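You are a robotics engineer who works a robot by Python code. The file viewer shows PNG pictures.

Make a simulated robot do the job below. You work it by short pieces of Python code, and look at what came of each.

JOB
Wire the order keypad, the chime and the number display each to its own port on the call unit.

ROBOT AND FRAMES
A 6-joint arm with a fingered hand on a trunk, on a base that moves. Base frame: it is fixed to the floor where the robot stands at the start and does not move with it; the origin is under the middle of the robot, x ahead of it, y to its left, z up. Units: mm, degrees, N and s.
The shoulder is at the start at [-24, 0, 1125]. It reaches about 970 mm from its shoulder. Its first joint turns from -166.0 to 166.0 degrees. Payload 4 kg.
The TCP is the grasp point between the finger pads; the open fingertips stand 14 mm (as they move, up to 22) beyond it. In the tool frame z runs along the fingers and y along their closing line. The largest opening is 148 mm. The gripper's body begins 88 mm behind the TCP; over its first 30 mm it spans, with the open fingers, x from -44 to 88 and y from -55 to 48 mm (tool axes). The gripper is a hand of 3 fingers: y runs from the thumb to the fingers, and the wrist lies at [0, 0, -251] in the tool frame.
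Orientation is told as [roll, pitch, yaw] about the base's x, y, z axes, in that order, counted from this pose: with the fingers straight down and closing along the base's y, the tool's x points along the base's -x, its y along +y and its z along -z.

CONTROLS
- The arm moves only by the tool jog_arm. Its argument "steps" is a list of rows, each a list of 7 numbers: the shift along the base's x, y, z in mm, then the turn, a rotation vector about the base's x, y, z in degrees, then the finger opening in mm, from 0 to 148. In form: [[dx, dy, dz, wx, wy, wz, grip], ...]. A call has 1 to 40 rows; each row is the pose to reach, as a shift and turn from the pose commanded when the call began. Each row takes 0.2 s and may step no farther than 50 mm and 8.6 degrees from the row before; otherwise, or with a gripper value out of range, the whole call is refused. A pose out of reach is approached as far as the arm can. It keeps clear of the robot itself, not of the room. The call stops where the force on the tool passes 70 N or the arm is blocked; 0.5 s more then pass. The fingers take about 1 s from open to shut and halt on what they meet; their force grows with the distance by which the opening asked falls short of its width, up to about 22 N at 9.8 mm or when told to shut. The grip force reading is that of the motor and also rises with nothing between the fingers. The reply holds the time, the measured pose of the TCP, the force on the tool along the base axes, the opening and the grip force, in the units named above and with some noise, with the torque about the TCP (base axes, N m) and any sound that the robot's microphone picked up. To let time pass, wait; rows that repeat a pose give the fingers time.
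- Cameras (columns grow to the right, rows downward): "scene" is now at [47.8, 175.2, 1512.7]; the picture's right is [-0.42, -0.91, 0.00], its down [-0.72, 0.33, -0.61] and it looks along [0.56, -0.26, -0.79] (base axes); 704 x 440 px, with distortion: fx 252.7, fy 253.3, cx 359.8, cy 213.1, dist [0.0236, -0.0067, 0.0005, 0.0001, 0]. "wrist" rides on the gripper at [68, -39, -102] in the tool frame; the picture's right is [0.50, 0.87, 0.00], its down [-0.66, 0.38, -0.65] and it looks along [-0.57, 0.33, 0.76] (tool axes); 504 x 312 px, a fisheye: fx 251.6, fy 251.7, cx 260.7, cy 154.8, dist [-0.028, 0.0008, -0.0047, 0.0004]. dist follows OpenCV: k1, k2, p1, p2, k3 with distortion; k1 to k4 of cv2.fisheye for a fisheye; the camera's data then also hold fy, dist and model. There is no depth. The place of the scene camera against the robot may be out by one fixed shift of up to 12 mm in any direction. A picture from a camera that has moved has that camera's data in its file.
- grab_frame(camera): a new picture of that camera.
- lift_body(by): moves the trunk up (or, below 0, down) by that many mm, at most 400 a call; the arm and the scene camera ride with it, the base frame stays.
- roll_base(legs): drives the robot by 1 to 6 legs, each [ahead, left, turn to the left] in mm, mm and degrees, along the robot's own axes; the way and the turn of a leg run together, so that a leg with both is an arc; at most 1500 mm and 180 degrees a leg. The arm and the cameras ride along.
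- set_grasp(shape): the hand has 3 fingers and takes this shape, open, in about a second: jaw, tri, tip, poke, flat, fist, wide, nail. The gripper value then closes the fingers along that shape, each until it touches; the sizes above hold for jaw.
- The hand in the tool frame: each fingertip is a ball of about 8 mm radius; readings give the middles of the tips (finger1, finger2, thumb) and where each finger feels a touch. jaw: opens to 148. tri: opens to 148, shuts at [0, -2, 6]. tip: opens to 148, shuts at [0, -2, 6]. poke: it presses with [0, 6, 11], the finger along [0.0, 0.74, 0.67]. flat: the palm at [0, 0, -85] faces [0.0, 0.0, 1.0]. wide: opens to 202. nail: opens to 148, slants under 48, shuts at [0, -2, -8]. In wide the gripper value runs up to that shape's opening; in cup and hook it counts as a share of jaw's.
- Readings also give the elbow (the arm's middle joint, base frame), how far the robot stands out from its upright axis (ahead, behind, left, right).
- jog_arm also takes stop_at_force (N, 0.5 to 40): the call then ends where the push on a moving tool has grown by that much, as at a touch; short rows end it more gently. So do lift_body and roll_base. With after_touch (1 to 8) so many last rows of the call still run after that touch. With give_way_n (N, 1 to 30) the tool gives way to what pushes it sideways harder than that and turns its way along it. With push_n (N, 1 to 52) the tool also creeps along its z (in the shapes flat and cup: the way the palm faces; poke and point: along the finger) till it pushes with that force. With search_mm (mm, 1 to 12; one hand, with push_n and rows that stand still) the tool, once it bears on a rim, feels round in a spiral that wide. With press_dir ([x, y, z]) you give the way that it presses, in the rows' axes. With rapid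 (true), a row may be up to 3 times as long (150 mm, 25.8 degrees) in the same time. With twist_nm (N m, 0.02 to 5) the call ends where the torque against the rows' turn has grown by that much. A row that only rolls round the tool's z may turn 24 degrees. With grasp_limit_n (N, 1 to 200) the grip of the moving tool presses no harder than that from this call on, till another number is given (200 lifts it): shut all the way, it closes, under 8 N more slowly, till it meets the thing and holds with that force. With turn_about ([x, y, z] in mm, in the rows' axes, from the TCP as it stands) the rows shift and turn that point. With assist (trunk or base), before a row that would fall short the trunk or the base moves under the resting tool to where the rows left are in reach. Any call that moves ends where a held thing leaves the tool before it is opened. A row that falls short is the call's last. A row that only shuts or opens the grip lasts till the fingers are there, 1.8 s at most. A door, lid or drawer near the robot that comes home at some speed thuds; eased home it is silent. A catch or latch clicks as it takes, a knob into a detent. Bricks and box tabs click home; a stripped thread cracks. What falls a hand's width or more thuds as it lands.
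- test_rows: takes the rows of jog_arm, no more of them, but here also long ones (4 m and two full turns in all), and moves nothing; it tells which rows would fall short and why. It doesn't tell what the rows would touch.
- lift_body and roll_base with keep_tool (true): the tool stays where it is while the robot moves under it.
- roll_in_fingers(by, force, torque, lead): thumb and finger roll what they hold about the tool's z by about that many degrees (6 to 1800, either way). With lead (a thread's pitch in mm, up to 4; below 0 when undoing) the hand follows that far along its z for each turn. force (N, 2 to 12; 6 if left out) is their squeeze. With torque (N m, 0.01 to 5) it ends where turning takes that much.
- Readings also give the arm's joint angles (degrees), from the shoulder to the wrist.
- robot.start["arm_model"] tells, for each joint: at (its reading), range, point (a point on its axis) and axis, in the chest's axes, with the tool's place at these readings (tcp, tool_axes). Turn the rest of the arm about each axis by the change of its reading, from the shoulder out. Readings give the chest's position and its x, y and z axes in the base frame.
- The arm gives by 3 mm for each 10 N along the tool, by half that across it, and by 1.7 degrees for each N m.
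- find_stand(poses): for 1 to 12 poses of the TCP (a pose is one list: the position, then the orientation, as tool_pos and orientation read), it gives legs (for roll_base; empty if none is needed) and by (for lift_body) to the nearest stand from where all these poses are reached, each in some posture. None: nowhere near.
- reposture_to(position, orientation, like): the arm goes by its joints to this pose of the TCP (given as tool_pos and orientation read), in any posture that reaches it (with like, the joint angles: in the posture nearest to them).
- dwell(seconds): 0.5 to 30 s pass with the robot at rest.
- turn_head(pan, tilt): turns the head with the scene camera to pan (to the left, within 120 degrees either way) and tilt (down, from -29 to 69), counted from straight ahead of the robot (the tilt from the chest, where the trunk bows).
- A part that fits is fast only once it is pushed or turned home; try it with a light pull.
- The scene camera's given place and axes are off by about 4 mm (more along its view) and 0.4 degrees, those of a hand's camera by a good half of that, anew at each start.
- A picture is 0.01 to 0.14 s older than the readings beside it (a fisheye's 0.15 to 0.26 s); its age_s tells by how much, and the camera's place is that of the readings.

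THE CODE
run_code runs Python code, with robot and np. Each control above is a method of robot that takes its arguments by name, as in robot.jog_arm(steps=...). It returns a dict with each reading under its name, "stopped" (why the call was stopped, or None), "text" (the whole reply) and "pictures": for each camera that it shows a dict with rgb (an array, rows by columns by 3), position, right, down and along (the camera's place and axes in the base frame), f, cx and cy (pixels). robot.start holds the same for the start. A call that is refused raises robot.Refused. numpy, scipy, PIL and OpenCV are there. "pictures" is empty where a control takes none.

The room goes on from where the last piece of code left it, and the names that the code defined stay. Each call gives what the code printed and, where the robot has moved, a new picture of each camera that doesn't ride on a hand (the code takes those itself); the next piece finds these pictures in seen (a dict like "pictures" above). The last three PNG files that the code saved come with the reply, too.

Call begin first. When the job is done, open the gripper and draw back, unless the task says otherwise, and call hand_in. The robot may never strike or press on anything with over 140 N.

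Request:
begin()

```text
The code runs in /workdir/runs/start0.
time_s: 0.0
tool_pos: [345.2, -15.3, 1127.1]
orientation: [-0.1, 0.0, 0.0]
wrist_force: [0.1, 0.3, 0.4]
moment: [-0.04, 0.03, 0.0]
gripper_width: 147.5
gripper_force: 0.0
shape: jaw
fingertips: [[70.5, 41.1, 5.6], [-70.3, 40.3, 5.7], [0.1, -82.3, 6.0]]
joint angles: [2.6, -6.7, 0.0, 115.8, 0.4, 63.3, -92.7]
elbow: [22.5, 1.3, 1499.0]
trunk travel left (down, up): [-275.0, 42.0]
robot x, y, heading: [1.4, -3.1, -0.0]
stands out: [428.0, 278.0, 355.0, 260.0]
chest position: [-53.7, 0.0, 1130.7]
chest axes: [[0.9912, 0.0, -0.1322], [0.0, 1.0, 0.0], [0.1322, 0.0, 0.9912]]
head pan, tilt: [-24.7, 52.2]
at 0 s; pictures: scene
```

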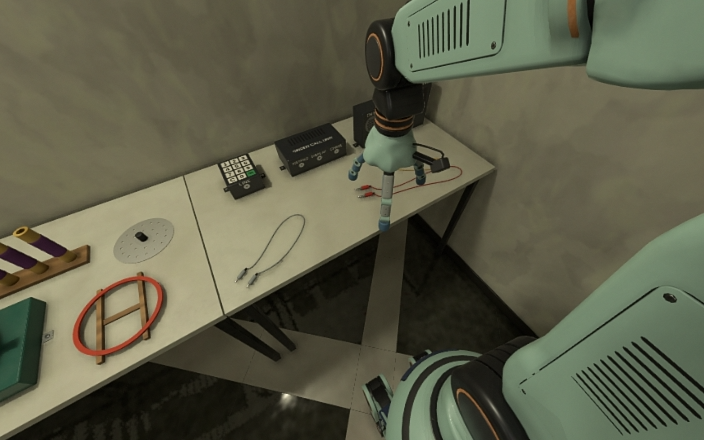

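```python
import cv2, json
from PIL import Image
print(robot.start.keys())
for k,v in robot.start.items():
    if k not in('pictures','text'): print(k,v)
r=robot.grab_frame(camera='wrist')
print(r.keys())
p=r['pictures']['wrist']
print({k:v for k,v in p.items() if k!='rgb'})
def save(img,name,s=2):
    im=Image.fromarray(np.asarray(img).astype(np.uint8))
    im=im.resize((int(im.width*s),int(im.height*s)),Image.LANCZOS); im.save(name)
save(p['rgb'],'w.png',2.5)
s=robot.start['pictures']['scene']
print({k:v for k,v in s.items() if k!='rgb'})
save(s['rgb'][80:310,190:510],'s.png',4)
```

```text
dict_keys(['stopped', 'text', 'time_s', 'tool_pos', 'orientation', 'wrist_force', 'moment', 'gripper_width', 'gripper_force', 'shape', 'fingertips', 'joint angles', 'elbow', 'trunk travel left (down, up)', 'robot x, y, heading', 'stands out', 'chest position', 'chest axes', 'head pan, tilt', 'pictures', 'arm_model'])
stopped None
time_s 0.0
tool_pos [345.2, -15.3, 1127.1]
orientation [-0.1, 0.0, 0.0]
wrist_force [0.1, 0.3, 0.4]
moment [-0.04, 0.03, 0.0]
gripper_width 147.5
gripper_force 0.0
shape jaw
fingertips [[70.5, 41.1, 5.6], [-70.3, 40.3, 5.7], [0.1, -82.3, 6.0]]
joint angles [2.6, -6.7, 0.0, 115.8, 0.4, 63.3, -92.7]
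elbow [22.5, 1.3, 1499.0]
trunk travel left (down, up) [-275.0, 42.0]
robot x, y, heading [1.4, -3.1, -0.0]
stands out [428.0, 278.0, 355.0, 260.0]
chest position [-53.7, 0.0, 1130.7]
chest axes [[0.9912, 0.0, -0.1322], [0.0, 1.0, 0.0], [0.1322, 0.0, 0.9912]]
head pan, tilt [-24.7, 52.2]
arm_model {'at': [2.56, -6.66, 0.0, 115.76, 0.38, 63.3, -92.71], 'range': [[-164.0, 164.0], [-84.0, 118.0], [0.0, 0.0], [2.0, 147.0], [-164.0, 164.0], [-115.0, 115.0], [-172.0, 172.0]], 'point': [[30.0, 0.0, -167.5], [30.0, 0.0, 0.0], [17.0, 0.6, 111.6], [24.3, 0.3, 376.3], [141.2, -5.0, 376.0], [363.0, -14.9, 299.1], [372.3, -14.9, 229.8]], 'axis': [[0.0, 0.0, -1.0], [0.0447, 0.999, 0.0], [0.0, 0.0, 0.0], [0.0447, 0.999, 0.0], [0.944, -0.0423, -0.3271], [0.0469, 0.9989, 0.0062], [0.1324, 0.0, -0.9912]], 'slides': [False, False, False, False, False, False, False], 'tcp': [396.2, -14.9, 50.7], 'tool_axes': [[-0.9912, 0.0, -0.1324], [0.0, 1.0, 0.0], [0.1324, 0.0, -0.9912]]}
dict_keys(['stopped', 'text', 'taken', 'pictures'])
{'position': array([ 276.8,  -52.9, 1230. ]), 'right': array([-4.999e-01,  8.661e-01, -4.000e-04]), 'down': array([0.6553, 0.3786, 0.6536]), 'along': array([ 0.5663,  0.3265, -0.7568]), 'f': 251.6, 'cx': 260.7, 'cy': 154.8, 'fy': 251.7, 'dist': array([-0.028 ,  0.0008, -0.0047,  0.0004]), 'model': 'fisheye', 'age_s': 0.236}
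{'position': array([  47.8,  175.2, 1512.7]), 'right': array([-0.4181, -0.9084,  0.    ]), 'down': array([-0.7175,  0.3302, -0.6133]), 'along': array([ 0.5571, -0.2564, -0.7899]), 'f': 252.7, 'cx': 359.8, 'cy': 213.1, 'fy': 253.3, 'dist': array([ 0.0236, -0.0067,  0.0005,  0.0001,  0.    ]), 'model': 'radial', 'age_s': 0.031}
at 0 s; pictures: w.png, s.png
```

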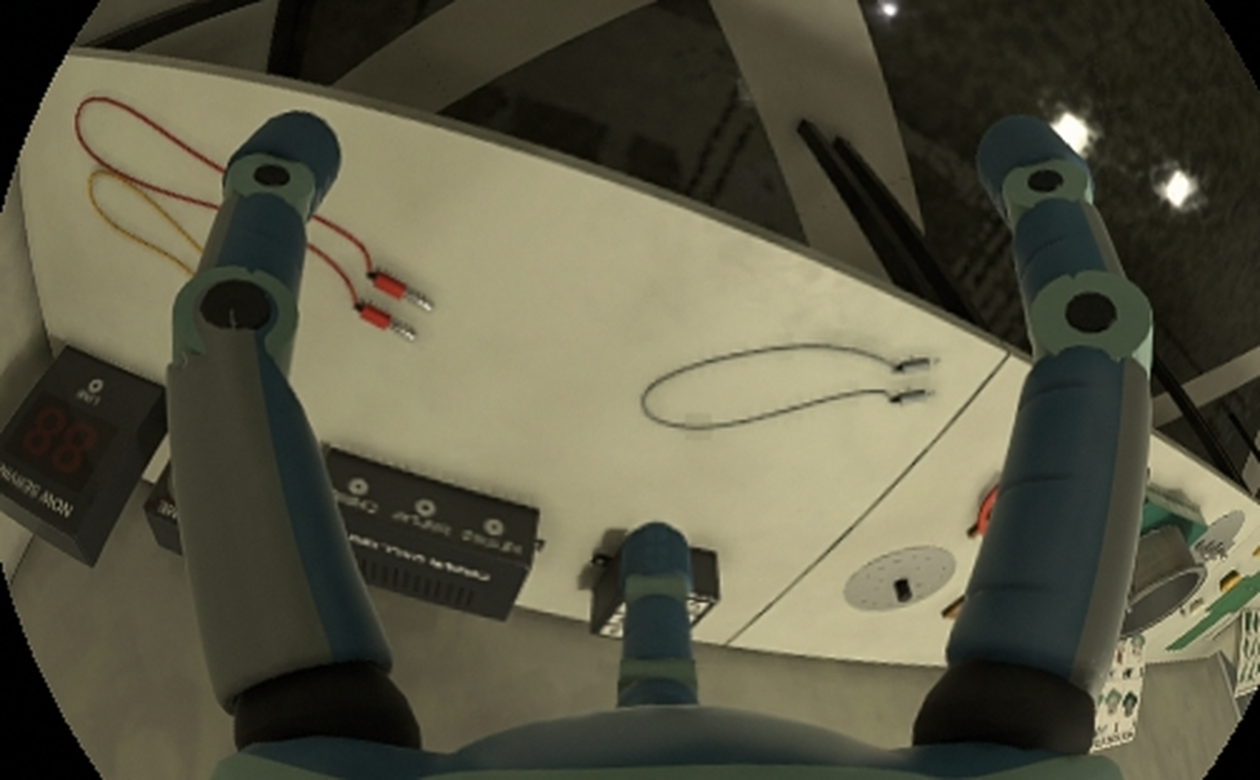

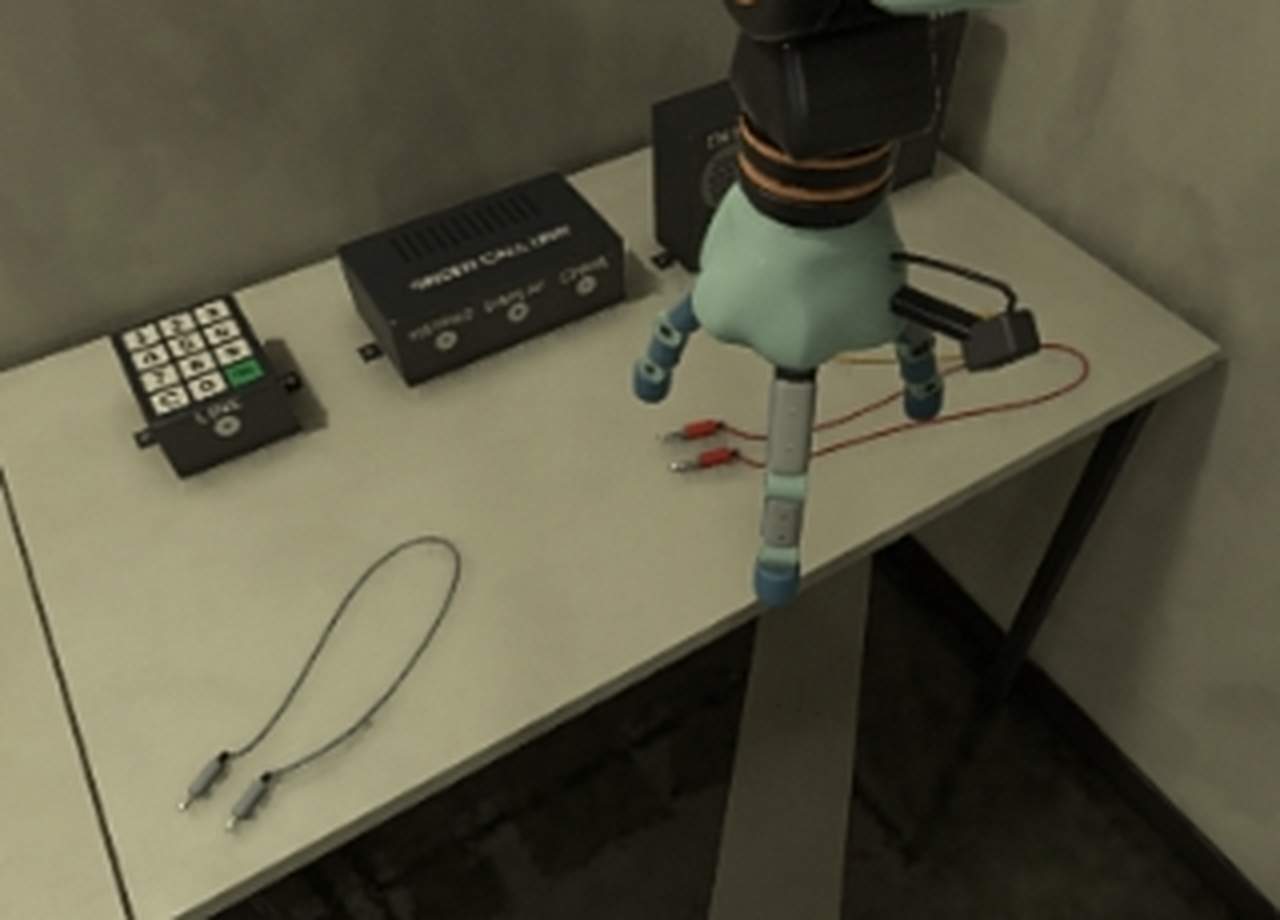

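```python
from scipy.spatial.transform import Rotation as Rot
np.set_printoptions(precision=1,suppress=True,linewidth=160)
def KD(p):
    return np.array([[p['f'],0,p['cx']],[0,p.get('fy',p['f']),p['cy']],[0,0,1.]]),np.array(p['dist'],float)
def Rc(p): return np.array([p['right'],p['down'],p['along']],float).T
def ray(p,u,v):
    K,D=KD(p); pt=np.array([[[u,v]]],float)
    if p['model']=='fisheye':
        x=(u-K[0,2])/K[0,0]; y=(v-K[1,2])/K[1,1]; td=np.hypot(x,y); t=td
        for _ in range(20):
            t=t-(t*(1+D[0]*t**2+D[1]*t**4+D[2]*t**6+D[3]*t**8)-td)/(1+3*D[0]*t**2+5*D[1]*t**4+7*D[2]*t**6+9*D[3]*t**8)
        d=np.array([x/max(td,1e-9)*np.sin(t),y/max(td,1e-9)*np.sin(t),np.cos(t)])
    else:
        n=cv2.undistortPoints(pt,K,D)[0,0]; d=np.array([n[0],n[1],1])
    d=Rc(p)@d; return np.array(p['position'],float),d/np.linalg.norm(d)
def proj(p,X):
    X=np.atleast_2d(np.array(X,float)); c=(X-p['position'])@Rc(p); K,D=KD(p)
    if p['model']=='fisheye':
        r=np.hypot(c[:,0],c[:,1]); t=np.arctan2(r,c[:,2]); td=t*(1+D[0]*t**2+D[1]*t**4+D[2]*t**6+D[3]*t**8)
        o=np.stack([c[:,0]/np.maximum(r,1e-9)*td*K[0,0]+K[0,2],c[:,1]/np.maximum(r,1e-9)*td*K[1,1]+K[1,2]],1)
    else:
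        o=cv2.projectPoints(c.reshape(-1,1,3),np.zeros(3),np.zeros(3),K,D)[0].reshape(-1,2)
    return o
def onz(p,u,v,z):
    o,d=ray(p,u,v); return o+d*(z-o[2])/d[2]
def tri(obs):
    A=np.zeros((3,3));b=np.zeros(3);rs=[]
    for p,u,v in obs:
        o,d=ray(p,u,v); M=np.eye(3)-np.outer(d,d); A+=M;b+=M@o; rs.append((o,M))
    X=np.linalg.solve(A,b); return X,np.array([np.linalg.norm(M@(X-o)) for o,M in rs])
W0=p;S0=s
def sp(x,y): return (S0,190+(x+.5)/4-.5,80+(y+.5)/4-.5)
def wp(x,y): return (W0,(x+.5)/2.5-.5,(y+.5)/2.5-.5)
for n,a,b in [('gloop',(448,542),(643,405)),('g1',(210,777),(910,397)),('g2',(250,797),(915,365)),('r1',(703,430),(375,317)),('r2',(718,457),(389,286)),('KEY',(446,340),(493,526)),('DISP',(517,312),(425,508)),('CHI',(586,285),(358,486))]:
    print(n,tri([sp(*a),wp(*b)]))
```

```text
gloop (array([622.6, 135.1, 802.8]), array([2.8, 2.8]))
g1 (array([487. , 359.7, 798.2]), array([2.7, 2.7]))
g2 (array([456.4, 334.7, 798.9]), array([4.2, 4.2]))
r1 (array([ 633.3, -118.1,  823.3]), array([2.8, 2.8]))
r2 (array([ 591.3, -113.3,  830.6]), array([2.8, 2.8]))
KEY (array([839.4,  67.2, 833.4]), array([4.9, 4.9]))
DISP (array([848.1,  -9.9, 835.9]), array([4.4, 4.4]))
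CHI (array([858.3, -88.5, 835.5]), array([5.2, 5.2]))
at 0 s; pictures: none, as the robot has not moved
```

```python
R0=np.diag([-1.,1,-1])
def ori2R(o): return Rot.from_euler('xyz',o,degrees=True).as_matrix()@R0
def R2ori(R): return Rot.from_matrix(R@R0.T).as_euler('xyz',degrees=True)
ST={'r':robot.start,'grip':148}
def upd(r):
    ST['r']=r; return r
def P(): return np.array(ST['r']['tool_pos'],float)
def RR(): return ori2R(ST['r']['orientation'])
def show(r=None):
    r=r or ST['r']
    print('t',r['time_s'],'pos',r['tool_pos'],'ori',r['orientation'],'F',r['wrist_force'],'M',r['moment'],'w',r['gripper_width'],'gf',r['gripper_force'],'stop',r['stopped'],'J',r['joint angles'])
def rows_to(pos,R=None,grip=None,step=35,astep=7,hold=0):
    d=np.array(pos,float)-P()
    w=np.zeros(3) if R is None else Rot.from_matrix(R@RR().T).as_rotvec(degrees=True)
    n=int(max(1,np.ceil(np.linalg.norm(d)/step),np.ceil(np.linalg.norm(w)/astep)))
    g=ST['grip'] if grip is None else grip
    rows=[[*(d*(i+1)/n),*(w*(i+1)/n),g] for i in range(n)]
    rows+= [rows[-1]]*hold
    return [[float(x) for x in r] for r in rows]
def go(pos,R=None,grip=None,step=35,astep=7,hold=0,v=True,**k):
    rows=rows_to(pos,R,grip,step,astep,hold)
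    if grip is not None: ST['grip']=grip
    r=upd(robot.jog_arm(steps=rows,**k))
    if v: show()
    return r
def grab(c='wrist'):
    return robot.grab_frame(camera=c)['pictures'][c]
print(onz(S0,495,167,800),onz(S0,224,318,800),onz(S0,184,176,800),onz(S0,425,118,800))
r=go([520,-250,1080],ori2R([0,0,-45]))
print(r['text'])
W1=grab(); save(W1['rgb'][::-1,::-1],'w.png',2.5)
```

```text
[ 535.7 -663.4  800. ] [380.1 423.3 800. ] [1013.4  502.2  800. ] [ 960.7 -604.5  800. ]
t 2.3 pos [519.7, -250.2, 1079.9] ori [0.2, 0.4, -45.0] F [0.1, -0.3, -0.6] M [-0.02, -0.01, 0.01] w 147.5 gf 0.1 stop None J [26.2, 30.9, 0.0, 69.6, 3.8, 73.0, -72.1]
time_s: 2.3
tool_pos: [519.7, -250.2, 1079.9]
orientation: [0.2, 0.4, -45.0]
wrist_force: [0.1, -0.3, -0.6]
moment: [-0.02, -0.01, 0.01]
gripper_width: 147.5
gripper_force: 0.1
shape: jaw
fingertips: [[70.5, 41.1, 5.6], [-70.3, 40.3, 5.7], [0.1, -82.3, 6.0]]
joint angles: [26.2, 30.9, 0.0, 69.6, 3.8, 73.0, -72.1]
elbow: [212.8, -100.4, 1398.9]
joints allow a turn about the tool's z of: [240.0, -100.0]
trunk travel left (down, up): [-275.0, 42.0]
robot x, y, heading: [1.4, -3.1, -0.0]
stands out: [610.0, 278.0, 355.0, 321.0]
chest position: [-53.8, 0.0, 1130.7]
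chest axes: [[0.9912, 0.0, -0.1321], [0.0, 1.0, 0.0], [0.1321, 0.0, 0.9912]]
head pan, tilt: [-24.7, 52.2]
at 2 s; pictures: scene, w.png
```

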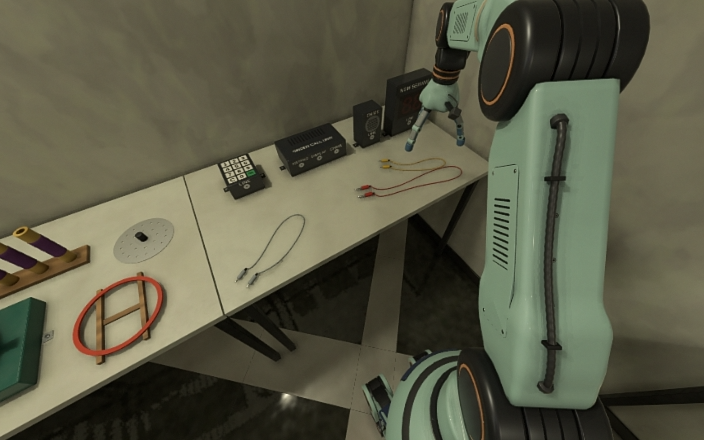

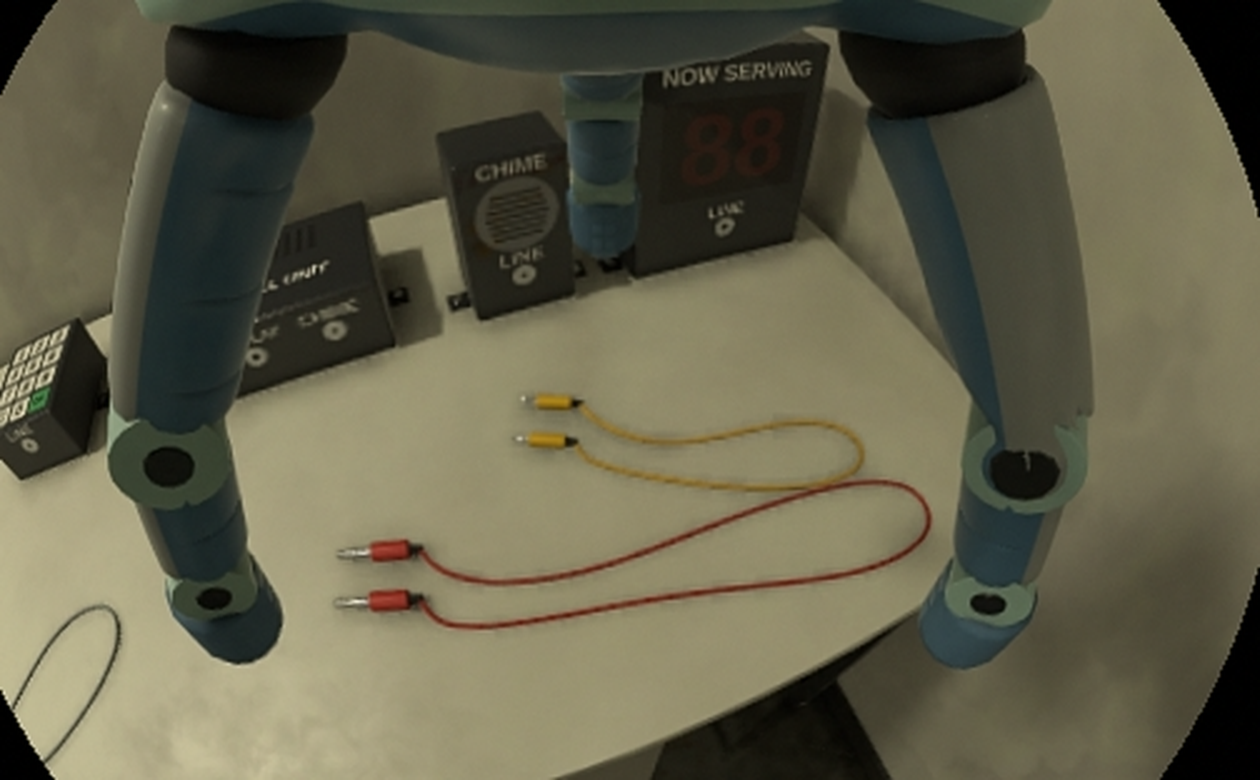

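```python
def savew(p,name='w.png',s=2.5): save(p['rgb'][::-1,::-1],name,s)
def wq(p,x,y,s=2.5): # coords in flipped, enlarged image -> obs
    return (p,503-((x+.5)/s-.5),311-((y+.5)/s-.5))
def view(p,X,size=100,px=600,up=(0,0,1),gain=1.0):
    # virtual pinhole view centred on X, covering size mm
    o=np.array(p['position'],float); a=np.array(X,float)-o; D=np.linalg.norm(a); a/=D
    r=np.cross(a,up); r/=np.linalg.norm(r); d=np.cross(a,r)
    g=(np.arange(px)-(px-1)/2)/px*size
    U,V=np.meshgrid(g,g); Q=np.array(X,float)+U[...,None]*r+V[...,None]*d
    m=proj(p,Q.reshape(-1,3)).reshape(px,px,2).astype(np.float32)
    im=cv2.remap(np.ascontiguousarray(p['rgb']),m[...,0],m[...,1],cv2.INTER_CUBIC)
    return np.clip(im*gain,0,255).astype(np.uint8)
for n,x,y in [('y1',553,402),('y2',546,440),('r1',390,551),('r2',389,600)]:
    print(n,onz(*wq(W1,x,y),807))
for n,x,y in [('chime',524,274),('disp',724,227),('CH',335,330)]:
    print(n,onz(*wq(W1,x,y),836))
print(robot.test_rows(steps=rows_to([620,-200,900],ori2R([0,0,-25])))['text'])
r=go([600,-200,900],ori2R([0,0,-25]))
W2=grab(); savew(W2)
```

```text
y1 [ 756.2 -266.6  807. ]
y2 [ 721.7 -254.   807. ]
r1 [ 655.7 -129.1  807. ]
r2 [ 619. -125.  807.]
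chime [ 883.  -268.2  836. ]
disp [ 906.2 -469.2  836. ]
CH [861.  -95.1 836. ]
every row is in reach
fingertips at the last pose, as now bent (base frame): [[573.0, -132.0, 894.0], [702.0, -192.0, 895.0], [586.0, -274.0, 894.0]]
t 4.0 pos [601.5, -201.3, 900.5] ori [-0.2, -0.6, -25.2] F [-0.2, 0.1, -0.6] M [0.0, 0.01, 0.01] w 147.5 gf 0.0 stop None J [17.9, 50.6, 0.0, 62.4, 2.4, 59.3, -83.7]
at 4 s; pictures: scene, w.png
```

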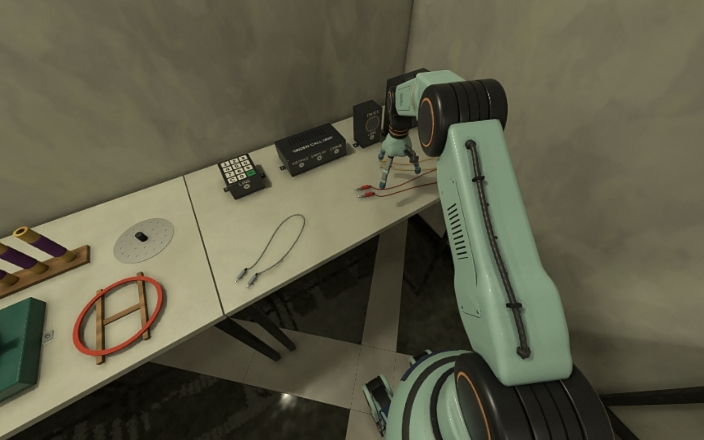

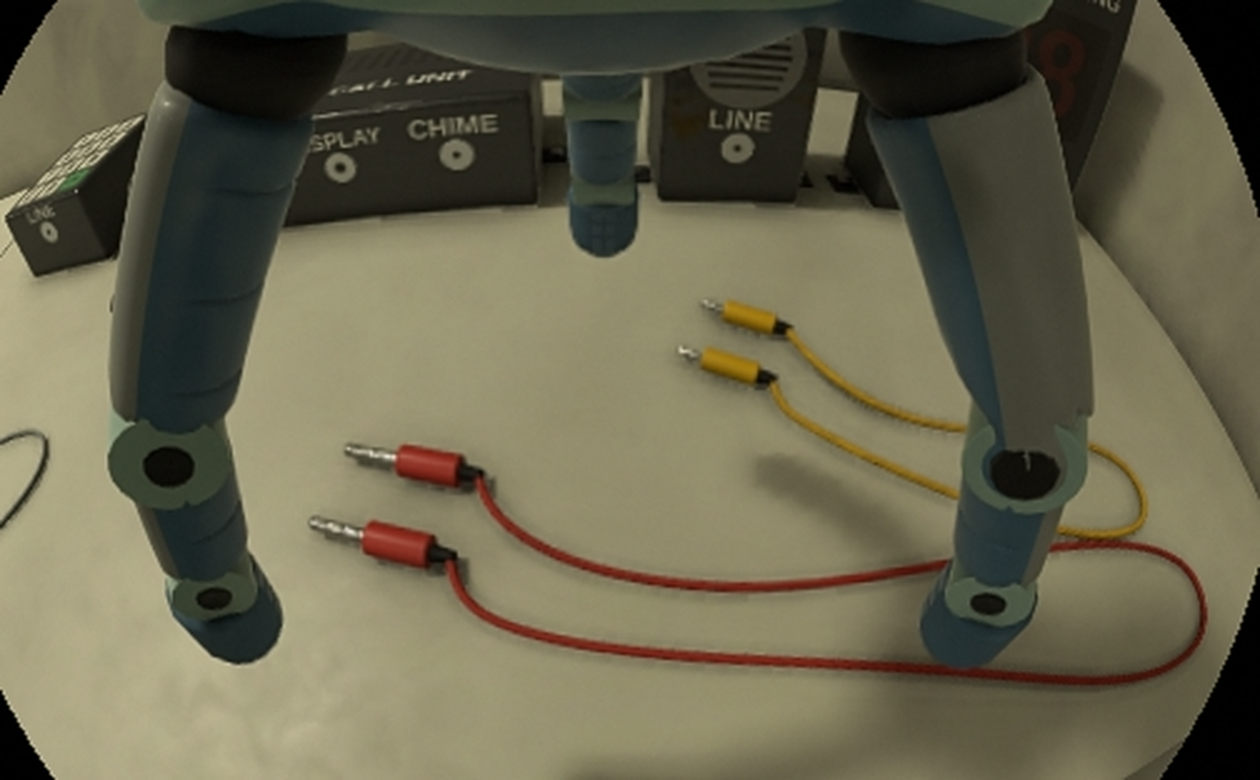

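```python
for n,a,b in [('y1',(553,402),(749,318)),('y2',(546,440),(729,366)),('r1',(390,551),(428,465)),('r2',(389,600),(397,543)),('r1tip',(337,554),(346,451)),('r2tip',(335,603),(310,522)),('chime',(524,274),(737,149)),('CH',(335,330),(456,155)),('DI',(255,356),(340,167)),('kp',(30,445),(49,231))]:
    print(n,*tri([wq(W1,*a),wq(W2,*b)]))
r=go([600,60,900],ori2R([0,0,-25]))
W3=grab(); savew(W3,'w.png')
r=go([480,280,900],ori2R([0,0,-25]))
W4=grab(); savew(W4,'w2.png')
```

```text
y1 [ 796.8 -270.2  759.3] [1.5 1.5]
y2 [ 761.4 -256.6  754.3] [1.1 1.1]
r1 [ 656.5 -125.7  799.5] [3.4 3.4]
r2 [ 610.5 -128.6  819.1] [2.6 2.6]
r1tip [663.2 -83.9 795.1] [4.2 4.2]
r2tip [618.1 -87.4 810.6] [3.1 3.1]
chime [ 920.2 -268.4  807.8] [3.2 3.2]
CH [881.3 -83.4 817. ] [5. 5.]
DI [865.5  -4.6 821.2] [5. 5.]
kp [814.1 277.3 830. ] [6.1 6.1]
t 6.0 pos [598.5, 63.6, 901.3] ori [-0.1, 0.2, -25.0] F [-0.5, 0.0, -0.4] M [-0.01, 0.02, -0.03] w 147.5 gf 0.0 stop None J [-5.9, 45.5, 0.0, 72.0, -0.9, 55.1, -58.8]
t 8.2 pos [481.8, 277.9, 899.1] ori [0.0, 0.2, -25.0] F [-0.4, -0.6, 0.6] M [-0.01, -0.03, 0.01] w 147.5 gf 0.0 stop None J [-29.1, 39.7, 0.0, 86.3, -4.8, 47.6, -33.0]
at 8 s; pictures: scene, w.png, w2.png
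```

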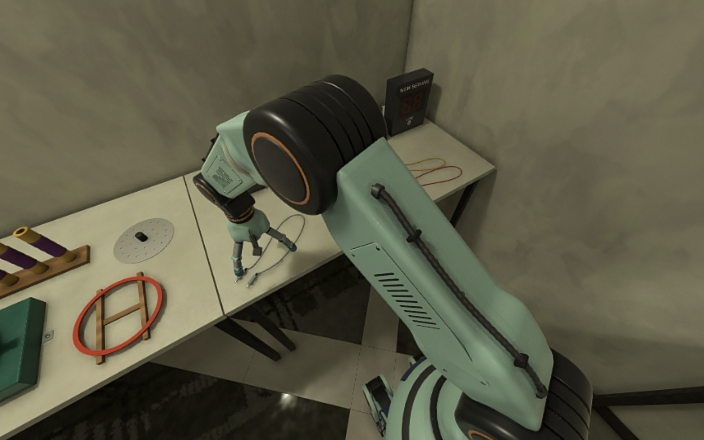

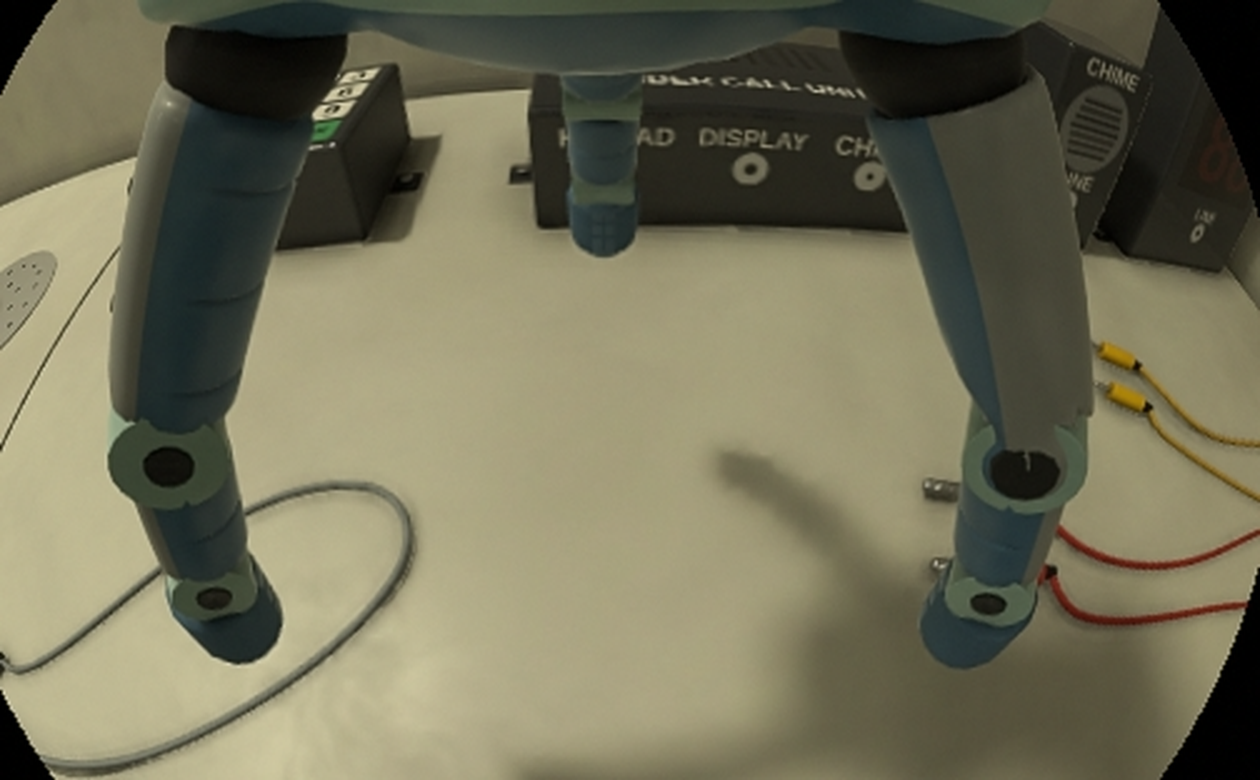

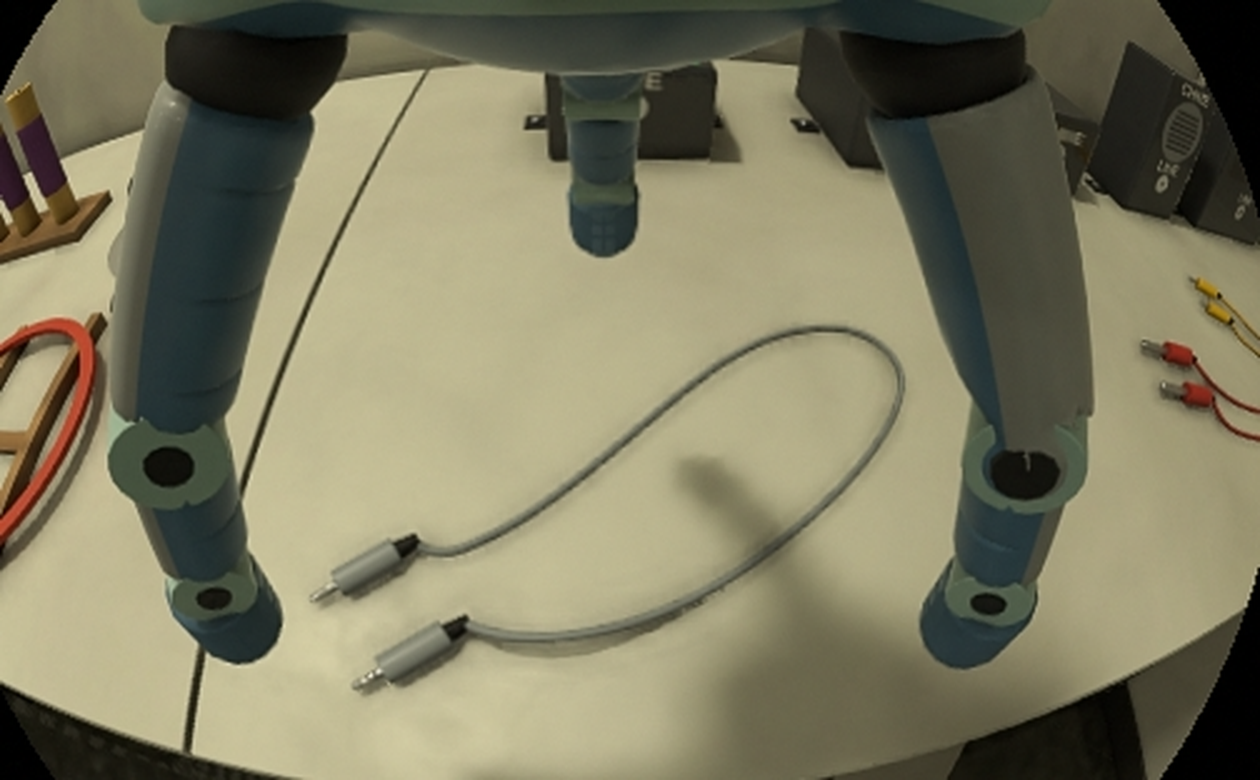

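```python
r=go([430,60,1000],ori2R([0,0,0]))
def setg(g,n=3,**k):
    ST['grip']=g
    return upd(robot.jog_arm(steps=[[0,0,0,0,0,0,float(g)]]*n,**k))
ims=[]
for sh in ['jaw','tip','nail']:
    r=upd(robot.set_grasp(shape=sh)); print(sh,r['fingertips'],r['gripper_width'])
    for g in [45,25,12]:
        r=setg(g); print(g,r['fingertips'],r['gripper_width'])
    robot.dwell(seconds=0.5)
    w=grab(); s=grab('scene')
    ims.append(np.vstack([cv2.resize(w['rgb'][::-1,::-1],(756,468),interpolation=cv2.INTER_CUBIC),cv2.resize(view(s,P()+[0,0,80],300,468),(756,468))]))
save(ims[0],'a.png',1);save(ims[1],'b.png',1);save(ims[2],'c.png',1)
```

```text
t 10.2 pos [429.0, 59.6, 999.7] ori [0.1, -0.3, 0.3] F [0.0, 0.8, -0.2] M [0.01, -0.03, 0.02] w 147.5 gf 0.1 stop None J [-7.9, 14.8, 0.0, 110.5, -1.2, 47.0, -81.7]
jaw [[70.5, 41.1, 5.6], [-70.3, 40.3, 5.7], [0.1, -82.3, 6.0]] 147.5
45 [[26.3, 14.7, 6.0], [-25.4, 15.3, 6.8], [0.0, -30.4, 6.1]] 44.5
25 [[17.0, 9.8, 6.1], [-17.0, 10.0, 5.9], [-0.2, -21.0, 6.3]] 25.2
12 [[10.8, 5.8, 6.1], [-11.8, 6.4, 6.6], [-0.5, -12.2, 6.2]] 10.6
tip [[70.1, 39.9, 6.0], [-69.9, 40.9, 7.4], [0.6, -80.4, 7.7]] 139.1
45 [[26.8, 15.0, 6.0], [-27.0, 15.1, 6.4], [-0.2, -31.6, 6.2]] 45.5
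25 [[16.6, 10.2, 5.3], [-17.4, 9.9, 5.9], [-0.8, -20.0, 5.4]] 24.5
12 [[10.3, 5.7, 6.3], [-10.7, 6.3, 5.6], [-0.1, -12.8, 5.5]] 10.8
nail [[69.1, 40.3, 6.8], [-68.8, 39.8, 7.2], [-0.2, -80.0, 6.6]] 140.6
45 [[26.1, 15.5, -9.1], [-25.9, 15.0, -8.3], [-0.4, -29.0, -8.0]] 47.1
25 [[16.6, 9.5, -9.0], [-17.8, 10.3, -9.2], [-0.2, -20.0, -8.4]] 25.0
12 [[11.8, 7.1, -8.0], [-11.6, 6.7, -8.3], [0.1, -14.0, -8.2]] 11.9
at 32 s; pictures: scene, a.png, b.png, c.png
```

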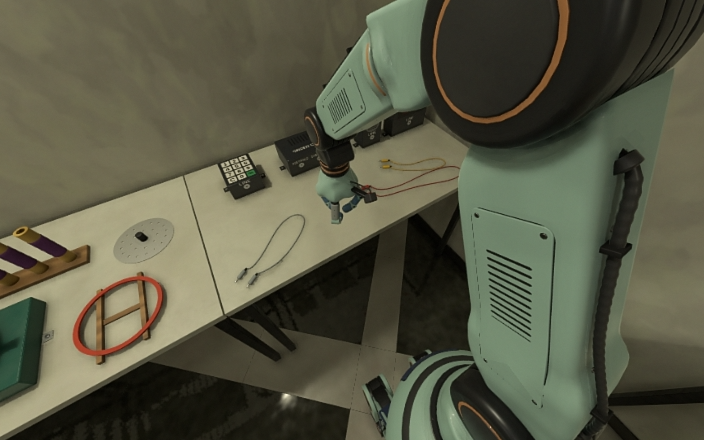

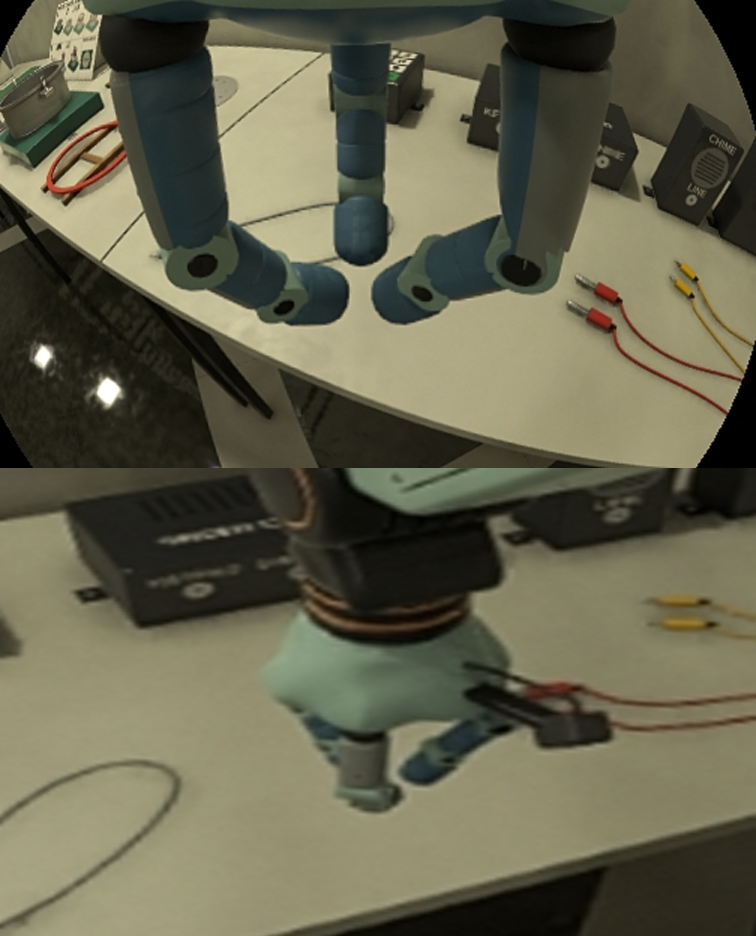

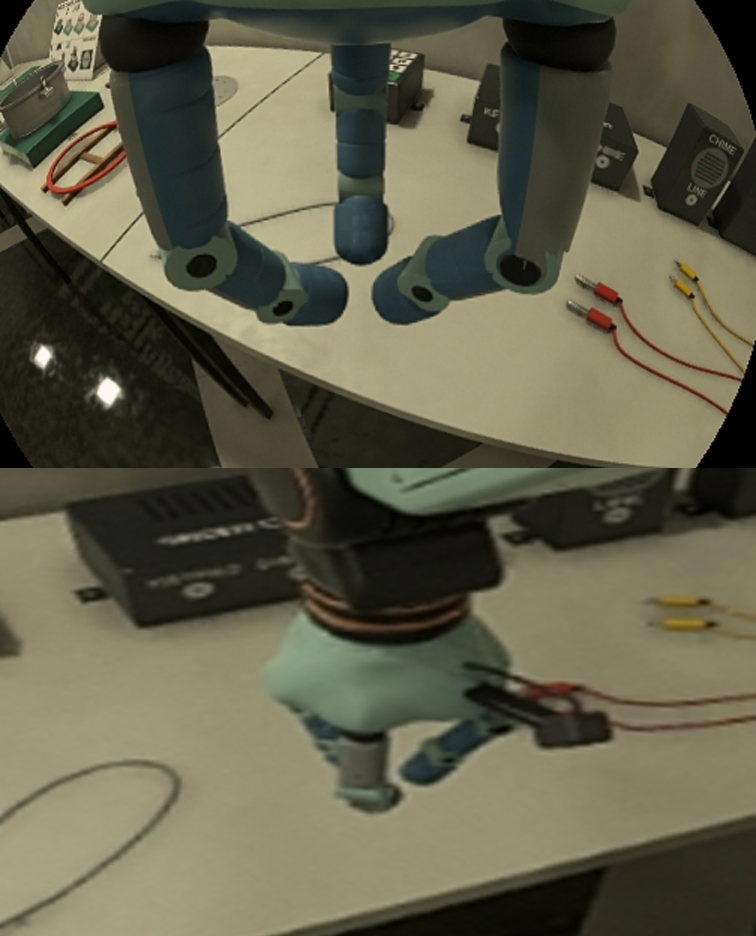

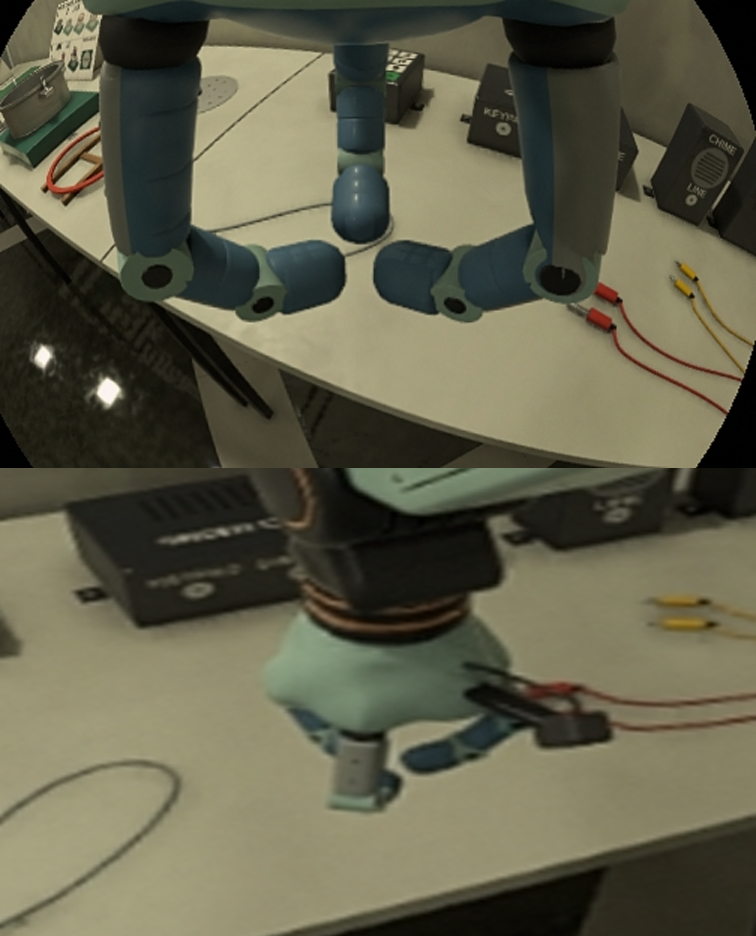

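```python
r=upd(robot.set_grasp(shape='tip')); r=setg(16); print(r['fingertips'],r['gripper_width'])
r=upd(robot.dwell(seconds=0.5))
w=grab()
def toolcam(p,r=None):
    r=r or ST['r']; R=ori2R(r['orientation']); t=np.array(r['tool_pos'])
    q=dict(p); q['position']=R.T@(np.array(p['position'])-t)
    for k in('right','down','along'): q[k]=R.T@np.array(p[k])
    return q
tc=toolcam(w)
np.set_printoptions(precision=3); print(tc['position'],tc['right'],tc['down'],tc['along']); np.set_printoptions(precision=1)
im=cv2.resize(np.ascontiguousarray(w['rgb'][::-1,::-1]),None,fx=2.5,fy=2.5,interpolation=cv2.INTER_CUBIC)
def flipxy(uv,s=2.5): return np.stack([(503-uv[:,0]+.5)*s-.5,(311-uv[:,1]+.5)*s-.5],1)
def ball(im,p,c,rad,col=(255,0,0),s=2.5):
    c=np.array(c,float); a=c-p['position']; D=np.linalg.norm(a); a/=D
    e1=np.cross(a,[0.3,0.5,0.1]); e1/=np.linalg.norm(e1); e2=np.cross(a,e1)
    t=np.linspace(0,2*np.pi,40)
    pts=c+rad*(np.cos(t)[:,None]*e1+np.sin(t)[:,None]*e2)
    cv2.polylines(im,[(flipxy(proj(p,pts),s)*16).astype(np.int32)],True,col,1,cv2.LINE_AA,4)
for c in r['fingertips']: ball(im,tc,c,8)
Image.fromarray(im).save('w.png')
```

```text
[[13.5, 7.0, 6.1], [-13.7, 6.9, 5.8], [0.0, -16.5, 6.0]] 15.6
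[  67.072  -37.565 -103.035] [ 0.5    0.866 -0.001] [-0.656  0.378 -0.654] [-0.566  0.328  0.757]
at 36 s; pictures: scene, w.png
```

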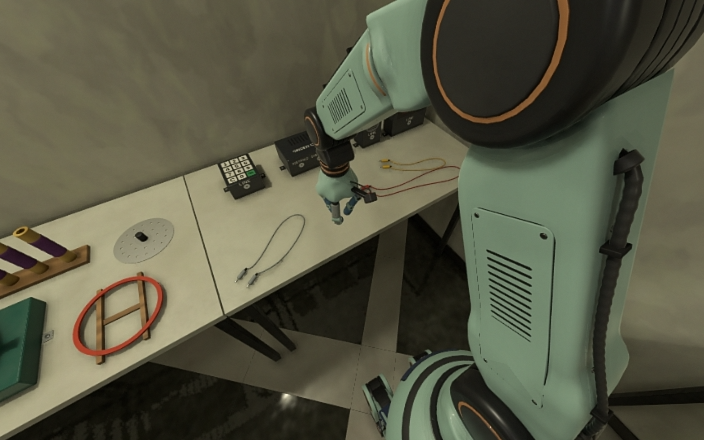

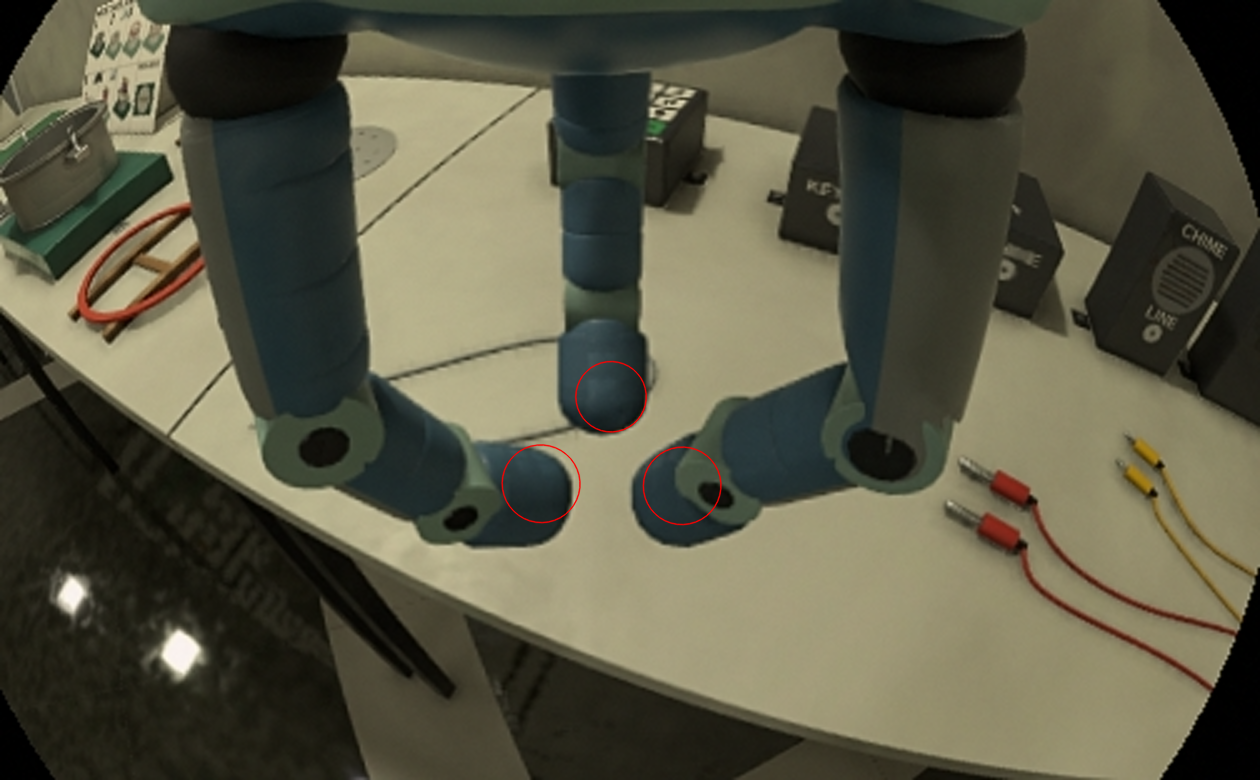

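```python
np.set_printoptions(precision=2)
for i in range(5):
    r=upd(robot.dwell(seconds=0.5)); g=robot.grab_frame(camera='wrist'); w=g['pictures']['wrist']
    print(r['tool_pos'],r['orientation'],w['position'],w['along']*100,r['robot x, y, heading'],r['wrist_force'])
print(g['text'],g['taken'])
for sh,fn in [('jaw','a.png'),('tri','b.png'),('tip','c.png')]:
    r=upd(robot.set_grasp(shape=sh)); ims=[]
    for gg in [34,28,22,16,10,4]:
        r=setg(gg,2); r=upd(robot.dwell(seconds=0.5)); print(sh,gg,r['fingertips'],r['gripper_width'])
        ims.append(grab()['rgb'][::-1,::-1][40:250,60:420])
    save(np.vstack([np.hstack(ims[:3]),np.hstack(ims[3:])]),fn,1.3)
```

```text
[429.4, 59.9, 999.5] [0.0, -0.2, 0.2] [ 362.1   22.1 1102.3] [ 56.7   32.96 -75.49] [1.4, -3.1, -0.0] [-1.1, -1.0, 0.5]
[429.4, 59.9, 999.5] [0.0, -0.2, 0.2] [ 362.1   22.1 1102.3] [ 56.7   32.96 -75.5 ] [1.4, -3.1, -0.0] [0.0, -0.8, -0.4]
[429.4, 59.9, 999.5] [0.0, -0.2, 0.2] [ 362.1   22.1 1102.3] [ 56.7   32.96 -75.49] [1.4, -3.1, -0.0] [0.5, -0.1, -0.1]
[429.4, 59.9, 999.5] [0.0, -0.2, 0.2] [ 362.1   22.1 1102.3] [ 56.7   32.96 -75.49] [1.4, -3.1, -0.0] [0.4, 0.2, 1.0]
[429.4, 59.9, 999.5] [0.0, -0.2, 0.2] [ 362.1   22.1 1102.3] [ 56.7   32.96 -75.5 ] [1.4, -3.1, -0.0] [-0.5, -0.7, -0.5]
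taken 
jaw 34 [[20.9, 12.5, 5.9], [-20.4, 11.9, 5.4], [0.3, -24.5, 6.2]] 33.0
jaw 28 [[19.2, 11.6, 5.9], [-19.0, 10.9, 6.3], [-0.2, -21.7, 5.9]] 27.7
jaw 22 [[16.1, 9.0, 6.5], [-15.6, 9.2, 5.4], [-0.6, -18.4, 5.6]] 22.2
jaw 16 [[14.0, 8.4, 6.7], [-14.6, 7.7, 6.6], [-0.1, -16.4, 5.4]] 15.8
jaw 10 [[10.8, 5.8, 5.7], [-10.9, 5.8, 6.5], [0.2, -13.3, 5.3]] 9.2
jaw 4 [[9.8, 5.1, 6.1], [-9.2, 5.0, 5.7], [-0.2, -9.8, 6.6]] 4.2
tri 34 [[21.2, 12.3, 5.7], [-21.3, 11.9, 5.4], [-0.2, -24.9, 6.3]] 32.8
tri 28 [[18.6, 11.3, 5.3], [-18.8, 11.5, 6.1], [-0.4, -21.4, 5.4]] 28.8
tri 22 [[16.1, 8.8, 6.1], [-15.7, 9.5, 5.8], [0.2, -19.3, 6.0]] 22.2
tri 16 [[14.6, 8.2, 6.4], [-13.6, 8.0, 6.2], [-0.3, -15.3, 6.2]] 14.0
tri 10 [[11.6, 7.1, 5.3], [-11.4, 6.4, 5.8], [0.3, -13.1, 6.1]] 9.2
tri 4 [[9.0, 5.2, 5.9], [-7.7, 4.6, 6.0], [-0.1, -10.1, 6.2]] 4.7
tip 34 [[20.4, 11.3, 5.4], [-20.7, 12.0, 5.7], [-0.1, -25.1, 6.0]] 34.3
tip 28 [[19.8, 11.1, 6.3], [-19.2, 11.4, 5.9], [-0.1, -22.0, 6.3]] 28.0
tip 22 [[16.2, 9.5, 5.7], [-16.1, 9.7, 5.9], [0.0, -19.4, 6.0]] 22.1
tip 16 [[14.7, 7.3, 5.8], [-13.3, 7.4, 5.5], [-1.5, -15.8, 6.5]] 16.7
tip 10 [[10.3, 5.7, 6.5], [-11.4, 5.5, 5.7], [0.1, -12.9, 6.0]] 9.8
tip 4 [[7.9, 4.9, 5.5], [-7.8, 4.2, 5.6], [-0.5, -10.7, 5.4]] 4.2
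at 76 s; pictures: scene, a.png, b.png, c.png
```

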